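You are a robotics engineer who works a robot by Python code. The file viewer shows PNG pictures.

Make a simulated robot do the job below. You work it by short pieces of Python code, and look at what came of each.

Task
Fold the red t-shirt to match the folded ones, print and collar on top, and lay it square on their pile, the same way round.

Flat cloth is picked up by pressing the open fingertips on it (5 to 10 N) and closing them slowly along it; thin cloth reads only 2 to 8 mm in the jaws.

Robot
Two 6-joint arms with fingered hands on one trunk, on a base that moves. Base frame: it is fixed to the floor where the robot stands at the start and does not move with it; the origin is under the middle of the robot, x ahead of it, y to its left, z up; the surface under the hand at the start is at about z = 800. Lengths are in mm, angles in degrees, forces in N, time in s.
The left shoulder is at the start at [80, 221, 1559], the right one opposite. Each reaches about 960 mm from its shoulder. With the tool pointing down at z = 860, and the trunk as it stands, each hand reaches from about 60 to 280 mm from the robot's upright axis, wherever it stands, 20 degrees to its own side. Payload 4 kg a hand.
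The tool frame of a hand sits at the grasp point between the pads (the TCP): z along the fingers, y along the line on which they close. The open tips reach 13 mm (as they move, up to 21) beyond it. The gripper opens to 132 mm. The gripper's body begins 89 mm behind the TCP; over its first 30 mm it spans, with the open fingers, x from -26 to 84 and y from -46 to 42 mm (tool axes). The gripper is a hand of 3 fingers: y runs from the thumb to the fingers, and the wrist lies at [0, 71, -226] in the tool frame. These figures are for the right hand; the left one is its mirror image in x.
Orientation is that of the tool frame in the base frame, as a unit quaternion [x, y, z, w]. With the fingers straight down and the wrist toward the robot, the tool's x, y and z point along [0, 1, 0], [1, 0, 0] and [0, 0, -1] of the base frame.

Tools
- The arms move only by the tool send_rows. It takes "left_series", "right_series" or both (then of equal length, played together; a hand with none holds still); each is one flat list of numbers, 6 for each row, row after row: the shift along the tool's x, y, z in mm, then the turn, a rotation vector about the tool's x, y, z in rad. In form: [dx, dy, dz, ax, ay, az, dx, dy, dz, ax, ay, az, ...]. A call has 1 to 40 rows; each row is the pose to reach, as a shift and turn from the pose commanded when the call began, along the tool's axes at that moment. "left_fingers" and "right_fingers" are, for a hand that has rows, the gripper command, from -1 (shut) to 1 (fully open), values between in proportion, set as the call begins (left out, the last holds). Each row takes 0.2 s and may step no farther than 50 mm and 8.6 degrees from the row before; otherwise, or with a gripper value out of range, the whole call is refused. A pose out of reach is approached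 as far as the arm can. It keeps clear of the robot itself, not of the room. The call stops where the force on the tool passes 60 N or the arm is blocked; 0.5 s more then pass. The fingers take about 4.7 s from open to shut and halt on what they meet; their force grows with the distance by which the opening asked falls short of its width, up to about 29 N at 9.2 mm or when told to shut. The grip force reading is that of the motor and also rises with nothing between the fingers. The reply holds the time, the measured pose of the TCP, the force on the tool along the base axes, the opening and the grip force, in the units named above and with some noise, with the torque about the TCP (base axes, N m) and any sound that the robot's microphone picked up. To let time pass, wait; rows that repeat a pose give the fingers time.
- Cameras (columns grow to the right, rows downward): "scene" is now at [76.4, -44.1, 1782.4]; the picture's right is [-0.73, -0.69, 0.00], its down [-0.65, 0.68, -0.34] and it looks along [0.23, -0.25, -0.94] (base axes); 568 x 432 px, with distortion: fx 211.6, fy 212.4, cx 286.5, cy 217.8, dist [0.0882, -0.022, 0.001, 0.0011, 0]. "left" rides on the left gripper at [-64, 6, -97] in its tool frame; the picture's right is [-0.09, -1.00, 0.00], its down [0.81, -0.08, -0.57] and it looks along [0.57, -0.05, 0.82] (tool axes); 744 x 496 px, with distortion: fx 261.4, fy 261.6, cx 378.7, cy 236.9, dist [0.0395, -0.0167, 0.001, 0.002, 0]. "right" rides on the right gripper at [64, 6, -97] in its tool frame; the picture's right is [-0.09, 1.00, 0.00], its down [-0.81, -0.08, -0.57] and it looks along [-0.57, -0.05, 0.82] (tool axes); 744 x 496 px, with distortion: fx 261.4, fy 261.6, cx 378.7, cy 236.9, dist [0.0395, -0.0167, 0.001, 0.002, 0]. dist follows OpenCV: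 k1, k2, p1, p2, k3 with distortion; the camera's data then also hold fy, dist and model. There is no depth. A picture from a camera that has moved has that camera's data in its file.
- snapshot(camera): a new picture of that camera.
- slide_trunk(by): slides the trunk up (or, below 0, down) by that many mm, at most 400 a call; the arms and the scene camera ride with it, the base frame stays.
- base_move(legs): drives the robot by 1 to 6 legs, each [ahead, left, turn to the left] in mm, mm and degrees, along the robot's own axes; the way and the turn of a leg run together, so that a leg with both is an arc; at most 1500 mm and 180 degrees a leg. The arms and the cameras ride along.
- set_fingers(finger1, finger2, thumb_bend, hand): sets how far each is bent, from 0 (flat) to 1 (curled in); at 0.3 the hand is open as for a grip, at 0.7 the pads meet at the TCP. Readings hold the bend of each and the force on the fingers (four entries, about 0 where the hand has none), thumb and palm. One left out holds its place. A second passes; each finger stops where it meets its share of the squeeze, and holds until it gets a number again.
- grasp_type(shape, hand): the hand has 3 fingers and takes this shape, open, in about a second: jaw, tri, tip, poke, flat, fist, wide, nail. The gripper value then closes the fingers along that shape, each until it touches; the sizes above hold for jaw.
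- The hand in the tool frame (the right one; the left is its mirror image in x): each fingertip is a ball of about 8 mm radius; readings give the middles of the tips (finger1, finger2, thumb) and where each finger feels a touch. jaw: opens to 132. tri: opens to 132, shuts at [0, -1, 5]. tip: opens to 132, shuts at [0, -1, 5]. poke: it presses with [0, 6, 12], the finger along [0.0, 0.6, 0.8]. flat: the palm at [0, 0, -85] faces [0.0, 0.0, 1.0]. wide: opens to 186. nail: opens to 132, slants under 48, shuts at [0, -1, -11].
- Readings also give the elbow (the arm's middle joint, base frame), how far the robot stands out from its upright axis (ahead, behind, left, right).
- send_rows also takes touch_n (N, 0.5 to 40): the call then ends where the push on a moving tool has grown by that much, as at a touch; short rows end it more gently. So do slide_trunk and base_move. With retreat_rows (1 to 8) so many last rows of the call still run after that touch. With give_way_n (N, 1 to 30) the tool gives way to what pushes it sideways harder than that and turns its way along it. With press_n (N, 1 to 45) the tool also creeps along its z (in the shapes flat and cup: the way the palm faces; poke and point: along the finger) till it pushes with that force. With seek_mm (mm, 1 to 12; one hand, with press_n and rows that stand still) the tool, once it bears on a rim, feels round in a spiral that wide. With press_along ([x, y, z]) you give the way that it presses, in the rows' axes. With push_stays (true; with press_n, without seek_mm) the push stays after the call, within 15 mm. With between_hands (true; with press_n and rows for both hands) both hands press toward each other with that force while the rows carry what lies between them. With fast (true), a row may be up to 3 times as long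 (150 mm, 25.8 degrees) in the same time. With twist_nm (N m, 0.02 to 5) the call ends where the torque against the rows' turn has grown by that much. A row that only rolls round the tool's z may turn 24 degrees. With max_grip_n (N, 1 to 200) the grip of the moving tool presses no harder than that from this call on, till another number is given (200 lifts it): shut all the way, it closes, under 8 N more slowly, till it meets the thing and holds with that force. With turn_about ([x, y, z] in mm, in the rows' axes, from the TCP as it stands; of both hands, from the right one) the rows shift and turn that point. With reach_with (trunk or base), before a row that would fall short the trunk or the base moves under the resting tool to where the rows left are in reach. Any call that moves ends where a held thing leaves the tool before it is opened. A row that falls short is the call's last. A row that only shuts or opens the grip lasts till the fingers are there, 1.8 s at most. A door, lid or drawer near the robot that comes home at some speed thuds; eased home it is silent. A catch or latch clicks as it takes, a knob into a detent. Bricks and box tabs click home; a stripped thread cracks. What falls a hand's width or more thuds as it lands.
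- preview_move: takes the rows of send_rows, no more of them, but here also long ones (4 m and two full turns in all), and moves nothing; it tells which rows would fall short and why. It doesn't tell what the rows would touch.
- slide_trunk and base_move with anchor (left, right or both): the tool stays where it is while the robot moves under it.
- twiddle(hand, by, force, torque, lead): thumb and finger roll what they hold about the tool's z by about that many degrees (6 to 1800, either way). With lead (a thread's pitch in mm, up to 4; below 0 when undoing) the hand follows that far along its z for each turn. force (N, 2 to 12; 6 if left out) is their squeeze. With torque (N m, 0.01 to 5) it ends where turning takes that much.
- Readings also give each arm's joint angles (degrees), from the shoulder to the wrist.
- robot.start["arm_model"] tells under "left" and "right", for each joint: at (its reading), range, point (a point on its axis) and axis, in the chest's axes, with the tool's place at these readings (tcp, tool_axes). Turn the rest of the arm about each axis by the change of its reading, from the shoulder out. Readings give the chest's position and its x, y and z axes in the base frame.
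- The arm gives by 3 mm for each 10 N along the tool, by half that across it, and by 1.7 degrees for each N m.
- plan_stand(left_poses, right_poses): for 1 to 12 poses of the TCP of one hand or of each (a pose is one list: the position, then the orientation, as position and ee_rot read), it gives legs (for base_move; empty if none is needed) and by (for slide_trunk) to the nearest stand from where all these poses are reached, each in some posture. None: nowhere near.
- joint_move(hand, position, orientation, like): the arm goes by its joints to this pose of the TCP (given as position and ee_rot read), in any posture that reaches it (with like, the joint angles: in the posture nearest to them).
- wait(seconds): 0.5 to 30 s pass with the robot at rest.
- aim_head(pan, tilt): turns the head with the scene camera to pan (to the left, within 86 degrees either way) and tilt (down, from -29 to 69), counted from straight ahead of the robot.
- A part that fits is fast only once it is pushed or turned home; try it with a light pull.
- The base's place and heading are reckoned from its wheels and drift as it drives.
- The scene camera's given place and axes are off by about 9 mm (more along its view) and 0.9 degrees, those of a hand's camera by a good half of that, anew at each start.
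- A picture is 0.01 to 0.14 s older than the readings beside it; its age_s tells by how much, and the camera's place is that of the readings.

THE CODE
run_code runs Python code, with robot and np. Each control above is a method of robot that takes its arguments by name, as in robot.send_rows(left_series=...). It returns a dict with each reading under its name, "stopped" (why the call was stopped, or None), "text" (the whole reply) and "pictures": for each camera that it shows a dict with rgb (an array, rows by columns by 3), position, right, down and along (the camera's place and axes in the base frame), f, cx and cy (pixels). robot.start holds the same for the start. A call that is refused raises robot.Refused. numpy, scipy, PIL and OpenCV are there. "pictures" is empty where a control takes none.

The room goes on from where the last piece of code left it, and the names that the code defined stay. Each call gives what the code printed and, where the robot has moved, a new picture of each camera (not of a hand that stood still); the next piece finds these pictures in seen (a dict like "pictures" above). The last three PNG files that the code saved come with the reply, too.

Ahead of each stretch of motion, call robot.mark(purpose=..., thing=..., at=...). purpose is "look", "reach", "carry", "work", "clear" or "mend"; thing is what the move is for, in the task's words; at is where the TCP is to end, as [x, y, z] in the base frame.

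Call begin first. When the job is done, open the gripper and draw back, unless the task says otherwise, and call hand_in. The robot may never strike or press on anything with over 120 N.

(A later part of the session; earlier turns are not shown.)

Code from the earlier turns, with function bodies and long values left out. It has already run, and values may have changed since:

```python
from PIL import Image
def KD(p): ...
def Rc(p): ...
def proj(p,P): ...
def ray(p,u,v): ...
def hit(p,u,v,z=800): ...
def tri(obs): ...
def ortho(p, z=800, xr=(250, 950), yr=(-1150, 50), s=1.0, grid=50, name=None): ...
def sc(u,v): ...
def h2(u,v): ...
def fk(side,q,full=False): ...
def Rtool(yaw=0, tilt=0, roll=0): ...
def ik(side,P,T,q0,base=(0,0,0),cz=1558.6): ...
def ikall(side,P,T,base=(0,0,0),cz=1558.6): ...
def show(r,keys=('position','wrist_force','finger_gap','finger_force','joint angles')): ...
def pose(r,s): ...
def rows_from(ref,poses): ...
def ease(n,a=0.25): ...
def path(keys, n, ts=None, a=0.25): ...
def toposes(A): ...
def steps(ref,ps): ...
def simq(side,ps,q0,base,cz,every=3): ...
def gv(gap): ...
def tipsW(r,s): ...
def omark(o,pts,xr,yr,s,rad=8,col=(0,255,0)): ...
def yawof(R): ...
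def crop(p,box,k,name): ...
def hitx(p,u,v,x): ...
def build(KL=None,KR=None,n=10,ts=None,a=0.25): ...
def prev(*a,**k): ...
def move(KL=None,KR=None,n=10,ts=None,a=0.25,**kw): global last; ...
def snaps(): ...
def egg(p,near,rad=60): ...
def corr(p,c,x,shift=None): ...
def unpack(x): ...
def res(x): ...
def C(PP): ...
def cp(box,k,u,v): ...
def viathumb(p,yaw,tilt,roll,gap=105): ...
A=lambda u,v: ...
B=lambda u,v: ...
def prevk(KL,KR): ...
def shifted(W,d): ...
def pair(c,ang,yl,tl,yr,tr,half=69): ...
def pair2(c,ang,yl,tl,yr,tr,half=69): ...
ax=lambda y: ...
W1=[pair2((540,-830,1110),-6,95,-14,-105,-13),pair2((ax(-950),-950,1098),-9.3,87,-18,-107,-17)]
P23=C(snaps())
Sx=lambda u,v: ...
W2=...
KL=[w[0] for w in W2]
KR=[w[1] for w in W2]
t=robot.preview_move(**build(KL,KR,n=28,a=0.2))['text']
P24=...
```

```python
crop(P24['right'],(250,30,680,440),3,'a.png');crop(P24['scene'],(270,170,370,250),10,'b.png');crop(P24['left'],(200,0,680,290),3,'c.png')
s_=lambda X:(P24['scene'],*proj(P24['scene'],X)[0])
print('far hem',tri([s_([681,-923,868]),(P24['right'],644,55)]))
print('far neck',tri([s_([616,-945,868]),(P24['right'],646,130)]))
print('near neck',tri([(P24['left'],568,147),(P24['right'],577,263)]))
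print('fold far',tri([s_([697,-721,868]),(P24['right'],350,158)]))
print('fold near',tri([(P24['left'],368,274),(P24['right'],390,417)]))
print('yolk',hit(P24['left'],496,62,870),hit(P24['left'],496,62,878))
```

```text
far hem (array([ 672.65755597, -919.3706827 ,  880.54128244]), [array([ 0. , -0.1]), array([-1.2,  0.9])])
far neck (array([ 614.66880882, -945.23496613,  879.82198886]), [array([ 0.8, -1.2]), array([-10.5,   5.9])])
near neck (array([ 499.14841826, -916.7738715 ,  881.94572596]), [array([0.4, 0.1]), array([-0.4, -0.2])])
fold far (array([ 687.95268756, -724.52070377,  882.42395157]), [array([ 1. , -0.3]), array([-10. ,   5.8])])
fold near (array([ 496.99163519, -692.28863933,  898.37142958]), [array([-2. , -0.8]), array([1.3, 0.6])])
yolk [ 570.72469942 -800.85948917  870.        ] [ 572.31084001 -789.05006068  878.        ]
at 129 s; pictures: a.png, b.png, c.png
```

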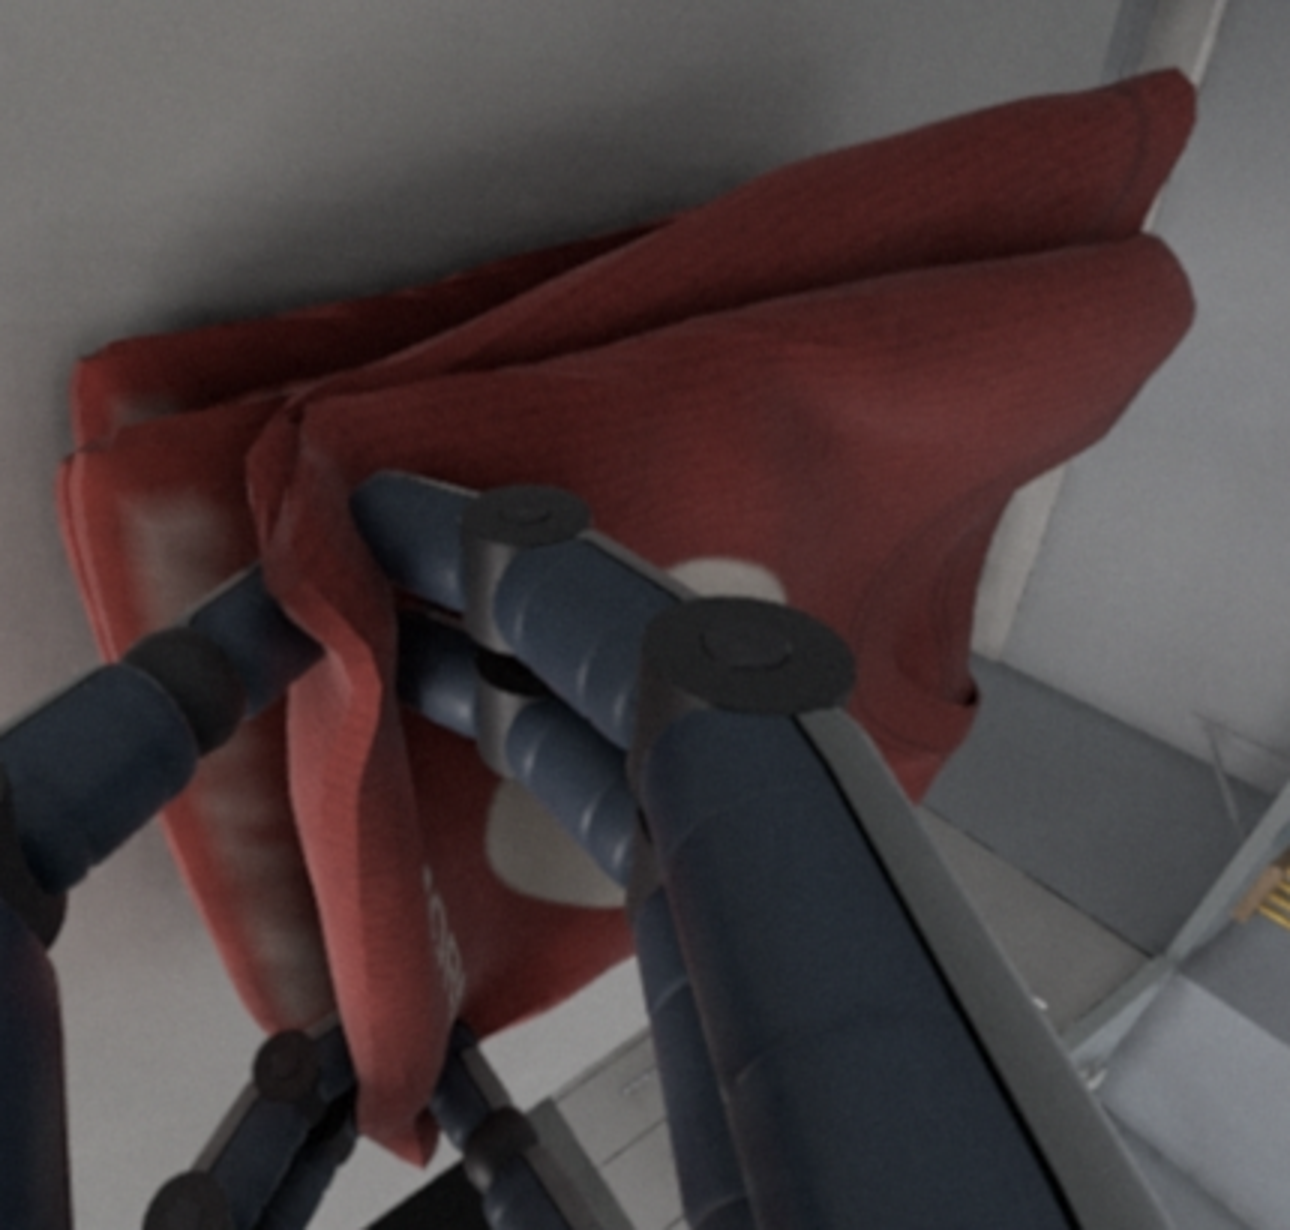

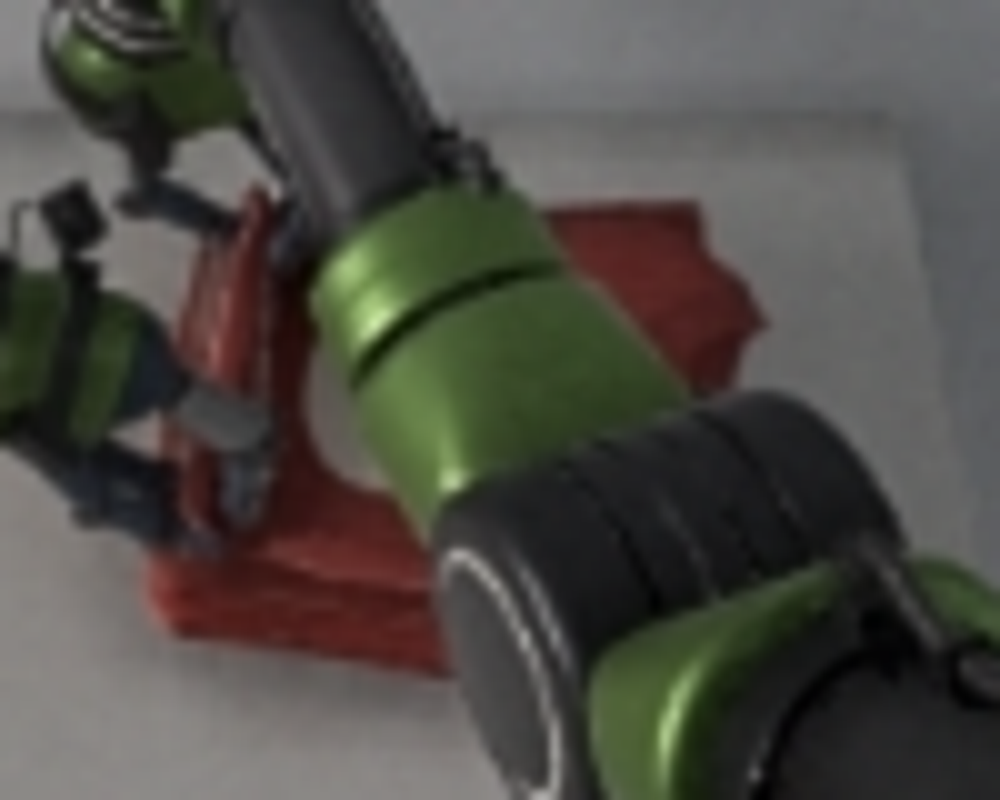

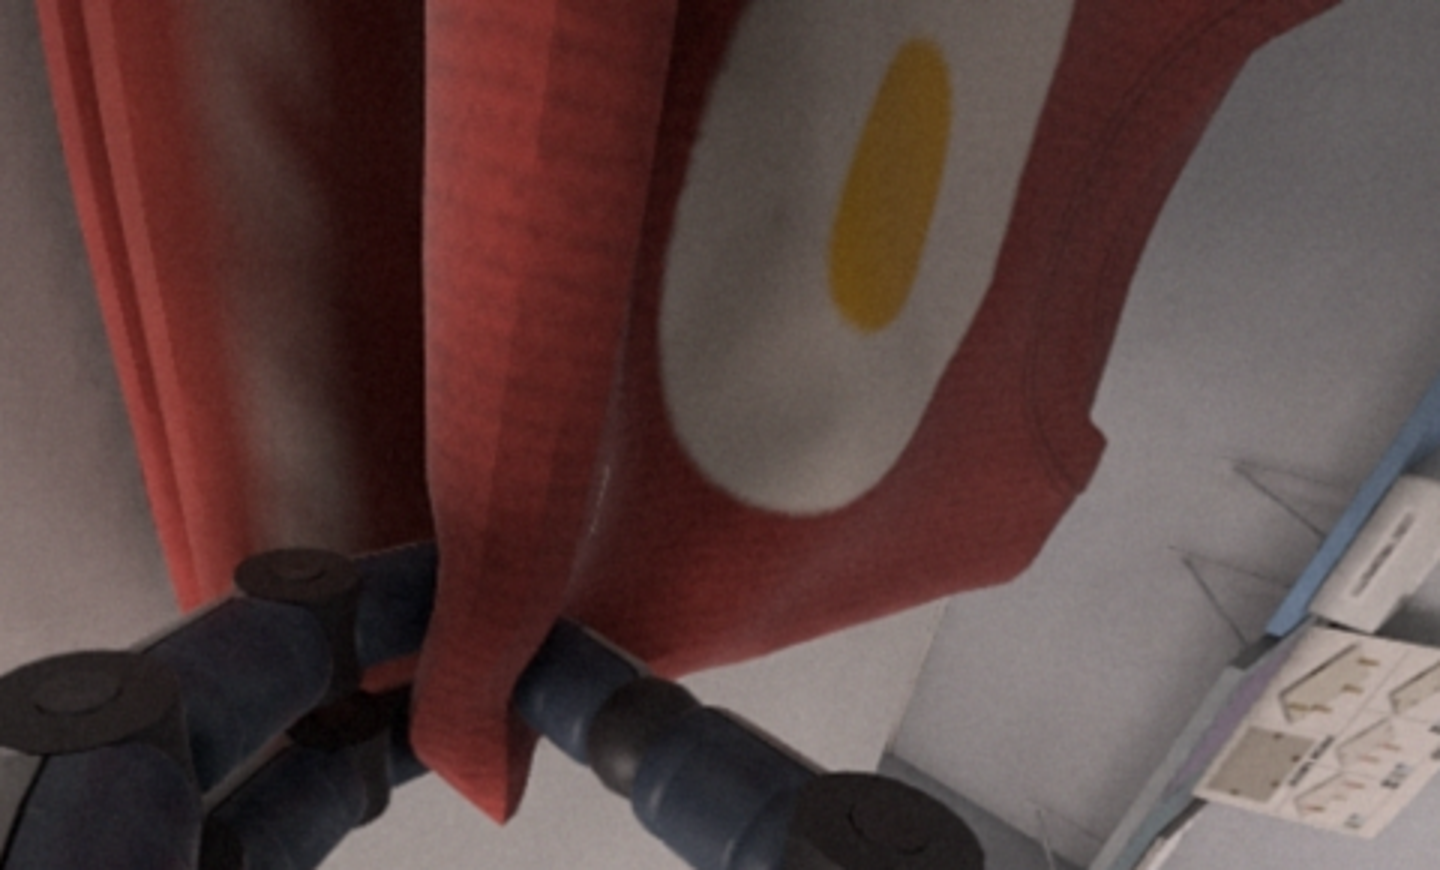

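```python
a_,b_=pair2((ax(-701)+1,-701,882),-8.8,82,-38,-99,30,69.5)
robot.mark(purpose="carry",thing="folded red t-shirt",at=[float(x) for x in a_[:3]])
r=move([a_],[b_],n=4)
W3=[pair2((ax(-692)+1,-692,884),-8.8,82,-38,-99,30,69.5),pair2((ax(-662)+1,-662,888),-8.8,82,-34,-99,24,69.5),pair2((585,-635,935),-8.8,86,-20,-99,8,72)]
KL=[w[0] for w in W3];KR=[w[1] for w in W3];ts=[0,.35,.65,1]
t=robot.preview_move(**build(KL,KR,n=16,ts=ts,a=0.15))['text'];print(t)
if t.startswith('every row'):
    robot.mark(purpose="clear",thing="folded red t-shirt",at=[float(x) for x in KL[-1][:3]])
    r=move(KL,KR,n=16,ts=ts,a=0.15,left_fingers=gv(40),right_fingers=gv(40))
    P25=C(snaps())
    xr=(430,740);yr=(-980,-620)
    Image.fromarray(np.hstack([ortho(P25[c],z=874,xr=xr,yr=yr,s=2) for c in('scene','right')])).save('a.png')
```

```text
t 130.3 stopped None base [7.9, -675.6, -1.3] chest [11.0, -670.4, 1428.4]
  left {'position': [518.2, -691.4, 887.9], 'wrist_force': [0.0, 0.1, -1.3], 'finger_gap': 4.2, 'finger_force': 28.9, 'joint angles': [-4.4, 11.4, 0.0, 77.4, 78.1, -91.9, 88.0]}
  right {'position': [655.3, -717.3, 889.7], 'wrist_force': [-1.7, -1.2, 1.1], 'finger_gap': 7.0, 'finger_force': 29.4, 'joint angles': [-22.9, 42.8, 0.0, 44.1, 8.7, -81.7, 119.5]}
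every row is in reach
left fingertips at the last pose, as now bent (base frame): [[526.0, -616.0, 931.0], [502.0, -617.0, 931.0], [513.0, -632.0, 940.0]]
right fingertips at the last pose, as now bent (base frame): [[666.0, -657.0, 935.0], [643.0, -654.0, 936.0], [657.0, -637.0, 936.0]]
t 134.7 stopped None base [7.9, -675.6, -1.3] chest [11.0, -670.4, 1428.4]
  left {'position': [513.7, -626.5, 939.7], 'wrist_force': [-0.3, 0.3, -1.2], 'finger_gap': 40.2, 'finger_force': 0.2, 'joint angles': [-2.7, 8.3, 0.0, 99.1, 61.1, -98.4, 105.4]}
  right {'position': [654.8, -653.4, 939.6], 'wrist_force': [0.0, -0.9, 0.3], 'finger_gap': 40.2, 'finger_force': 0.1, 'joint angles': [-21.2, 37.1, 0.0, 63.0, 27.7, -84.1, 119.7]}
at 135 s; pictures: scene, right, left, a.png
```

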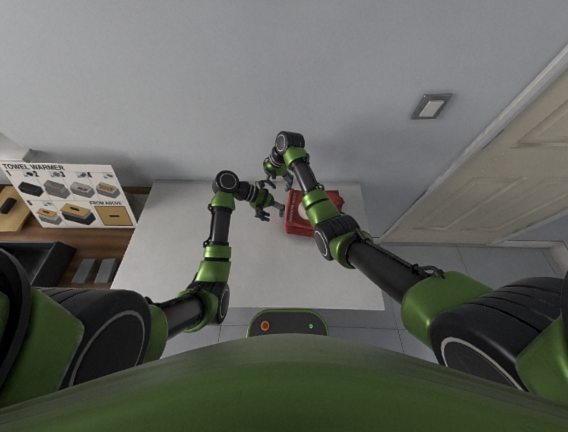

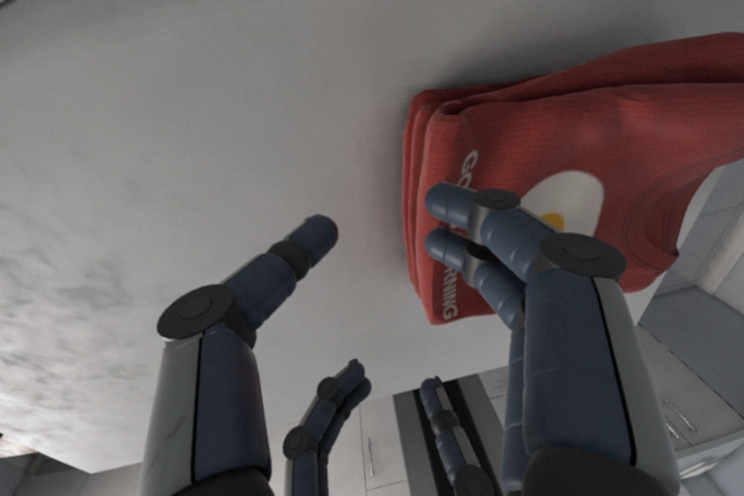

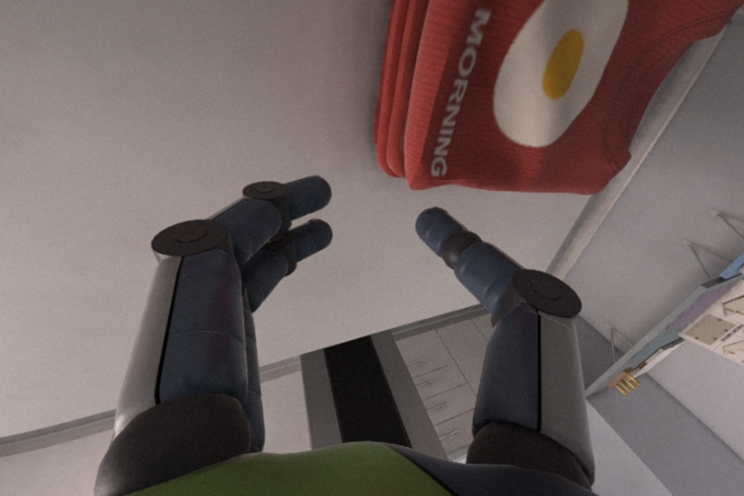

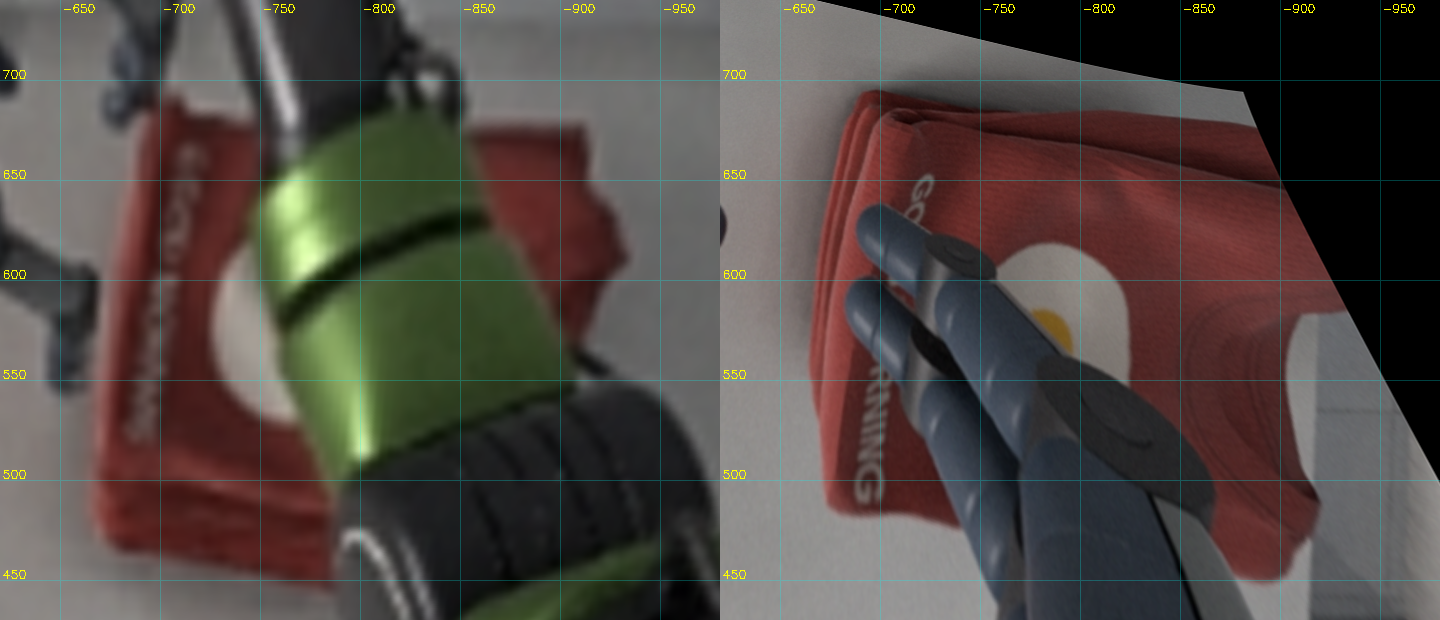

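```python
KL=[[490,-585,975,100,-10,0],[450,-530,1000,115,0,0]]
KR=[[640,-700,1000,-104,0,0],[625,-870,1020,-118,-4,0],[590,-1010,1020,-135,-6,0]]
a=build(KL,None,n=18);a.update(build(None,KR,n=18))
t=robot.preview_move(**a)['text'];print(t)
if t.startswith('every row'):
    robot.mark(purpose="clear",thing="folded red t-shirt",at=[590,-1010,1020])
    r=last=robot.send_rows(**a,left_fingers=1,right_fingers=1);show(r)
    P26=C(snaps())
    xr=(430,740);yr=(-980,-620)
    Image.fromarray(np.hstack([ortho(P26[c],z=876,xr=xr,yr=yr,s=2) for c in('scene','right')])).save('a.png')
    crop(P26['scene'],(270,170,370,250),10,'b.png')
```

```text
every row is in reach
left fingertips at the last pose, as now bent (base frame): [[448.0, -500.0, 995.0], [427.0, -510.0, 995.0], [462.0, -556.0, 996.0]]
right fingertips at the last pose, as now bent (base frame): [[578.0, -1038.0, 1012.0], [561.0, -1021.0, 1012.0], [610.0, -989.0, 1019.0]]
t 139.5 stopped None base [7.9, -675.6, -1.3] chest [10.0, -671.6, 1428.4]
  left {'position': [449.9, -531.1, 1000.2], 'wrist_force': [0.2, 0.7, -1.4], 'finger_gap': 131.6, 'finger_force': 0.0, 'joint angles': [-1.0, -1.5, 0.0, 128.2, 35.8, -102.6, 133.1]}
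  right {'position': [589.3, -1009.5, 1020.2], 'wrist_force': [0.2, 0.6, 0.2], 'finger_gap': 130.5, 'finger_force': 0.2, 'joint angles': [21.0, 20.2, 0.0, 101.8, 42.2, -97.6, 127.7]}
at 139 s; pictures: scene, right, left, a.png, b.png
```

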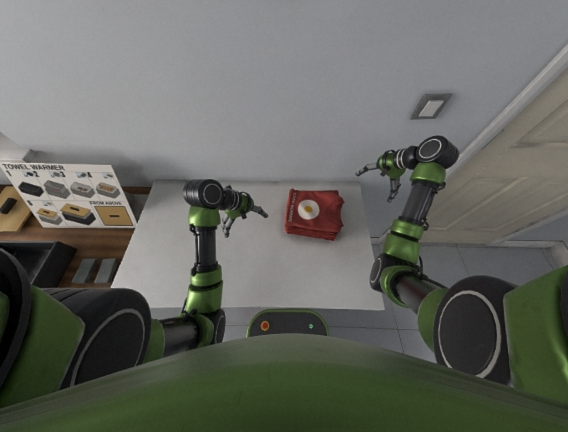

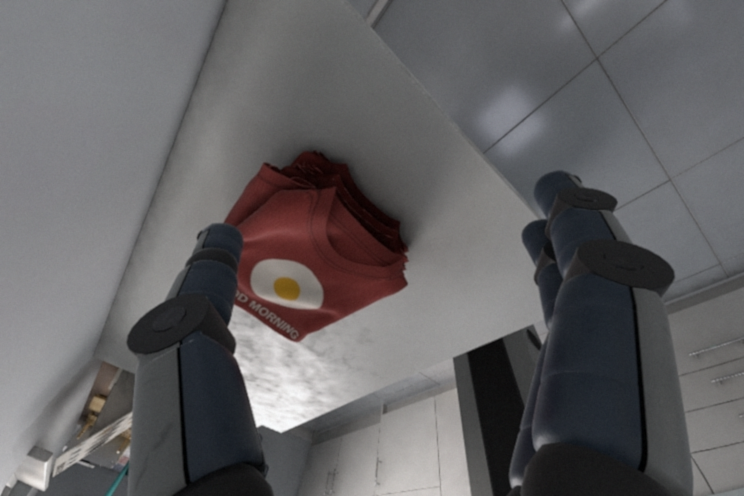

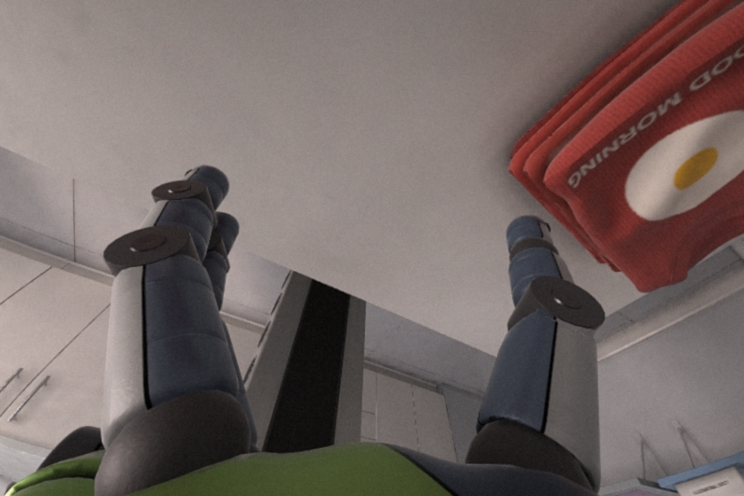

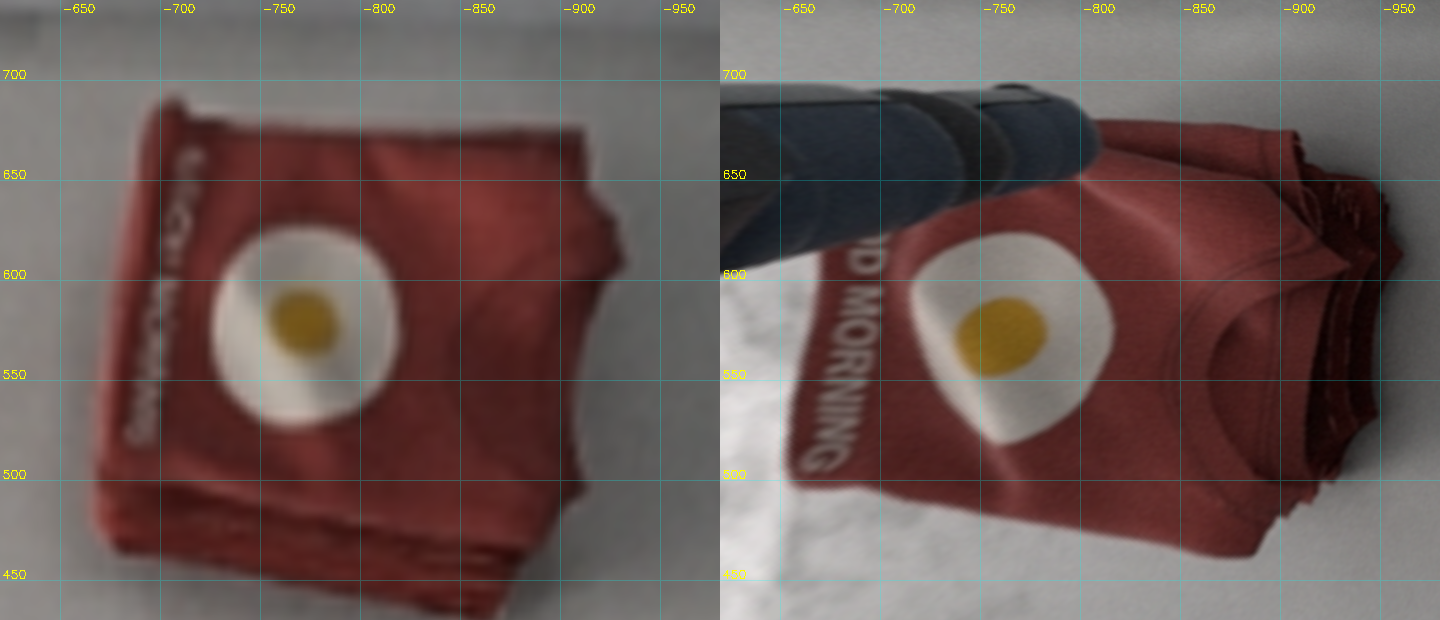

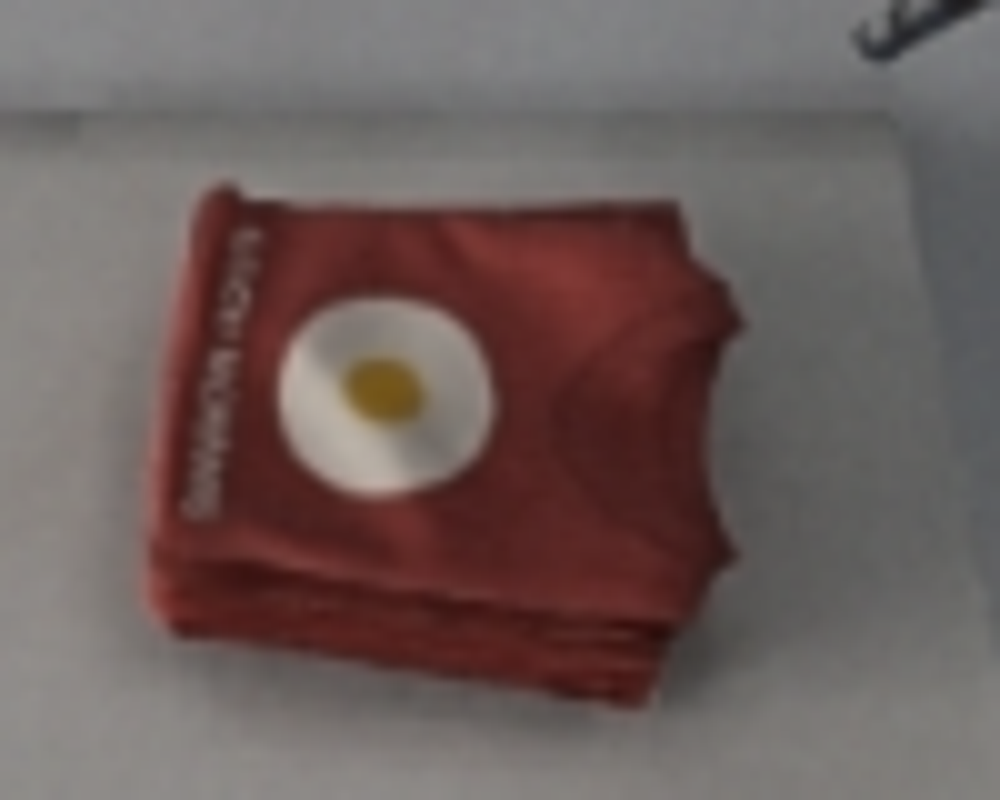

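```python
crop(P26['right'],(210,130,430,360),5,'a.png');crop(P26['left'],(490,0,744,310),4,'b.png')
S_,R_,L_=P26['scene'],P26['right'],P26['left']
ey=[(p,*egg(p,proj(p,[577,-772,885])[0],25)) for p in(S_,R_,L_)];print('yolk',tri(ey))
so=lambda x,y:(S_,*proj(S_,[x,y,876])[0]);ro=lambda x,y:(R_,*proj(R_,[x,y,876])[0])
for n_,a,b in(('far neck',(609,-934),(605,-934)),('near neck',(495,-913),(490,-919)),('far hem',(677,-912),(675,-909)),('near shoulder',(468,-883),(462,-885)),('near fold',(503,-670),(497,-655)),('G end',(520,-689),(508,-670))):
    X_,e=tri([so(*a),ro(*b)]);print(n_,np.round(X_),e)
```

```text
yolk (array([ 573.91196796, -771.07900724,  883.86508432]), [array([-0. ,  0.1]), array([ 0., -0.]), array([ 1.1, -0.2])])
far neck [ 606. -934.  878.] [array([0.2, 0.3]), array([-1.5,  0.1])]
near neck [ 492. -916.  876.] [array([0.8, 0.6]), array([-3.3,  0.4])]
far hem [ 675. -911.  879.] [array([-0.,  0.]), array([-0.2, -0. ])]
near shoulder [ 465. -884.  878.] [array([0.5, 0.4]), array([-2.2,  0.2])]
near fold [ 500. -669.  884.] [array([-0.2, -0.3]), array([ 0.8, -0.2])]
G end [ 514. -689.  887.] [array([0., 0.]), array([-0.2,  0. ])]
at 139 s; pictures: a.png, b.png
```

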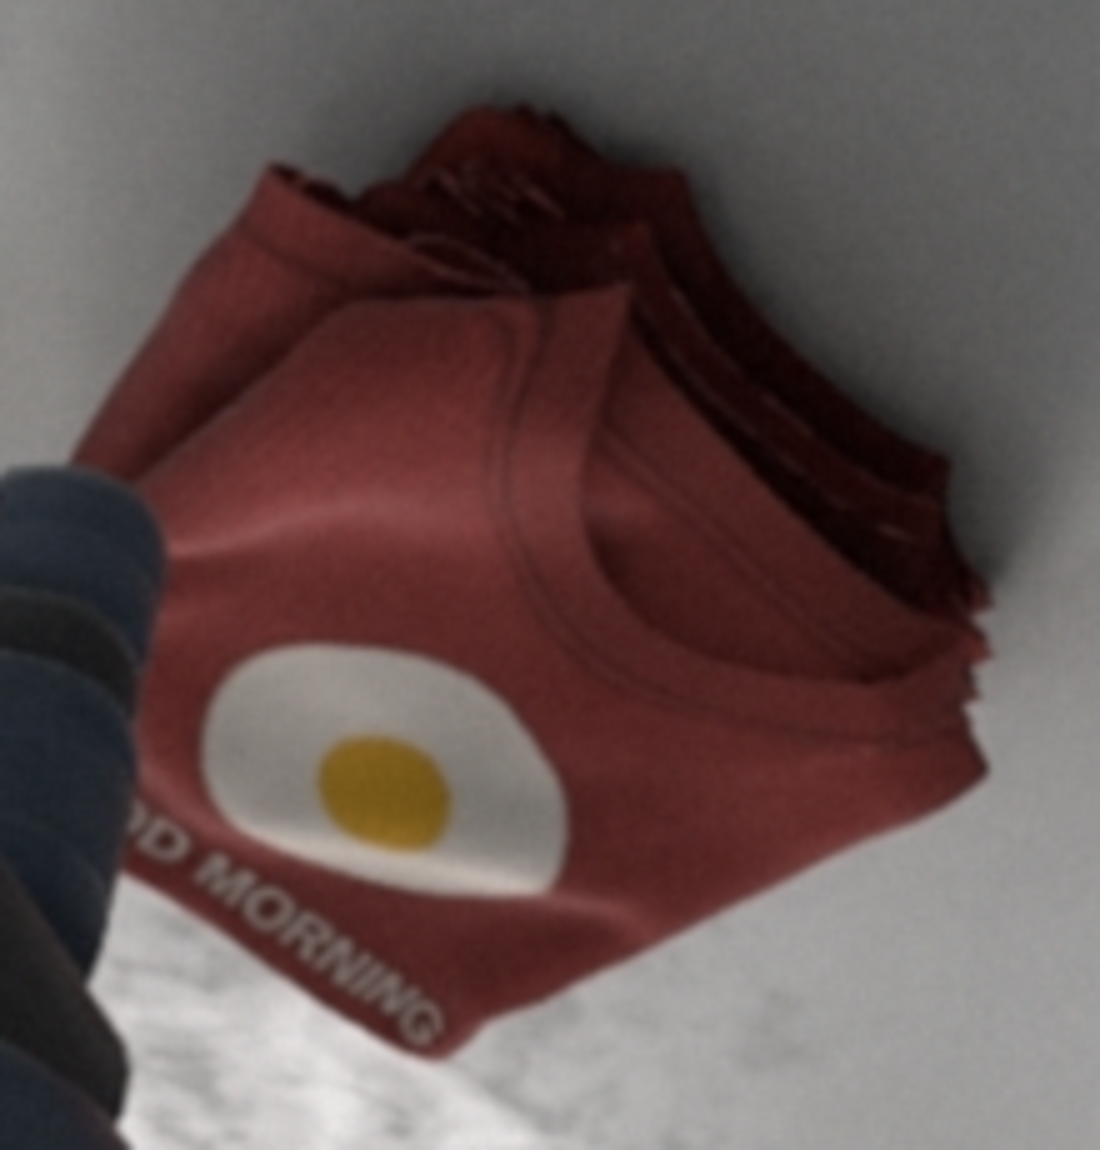

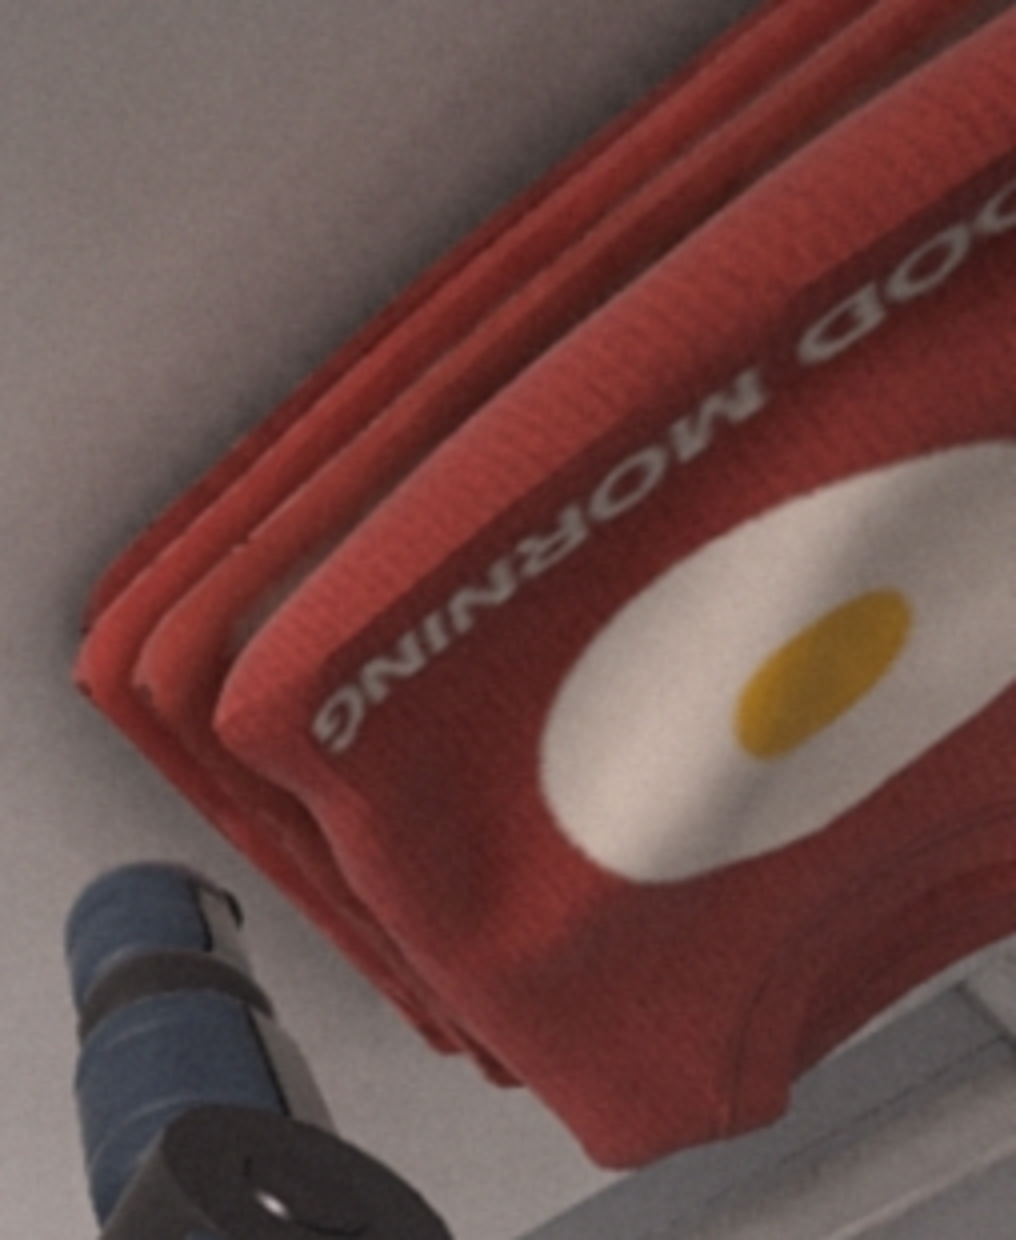

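Request:
hand_in()

```text
Handed in.
```

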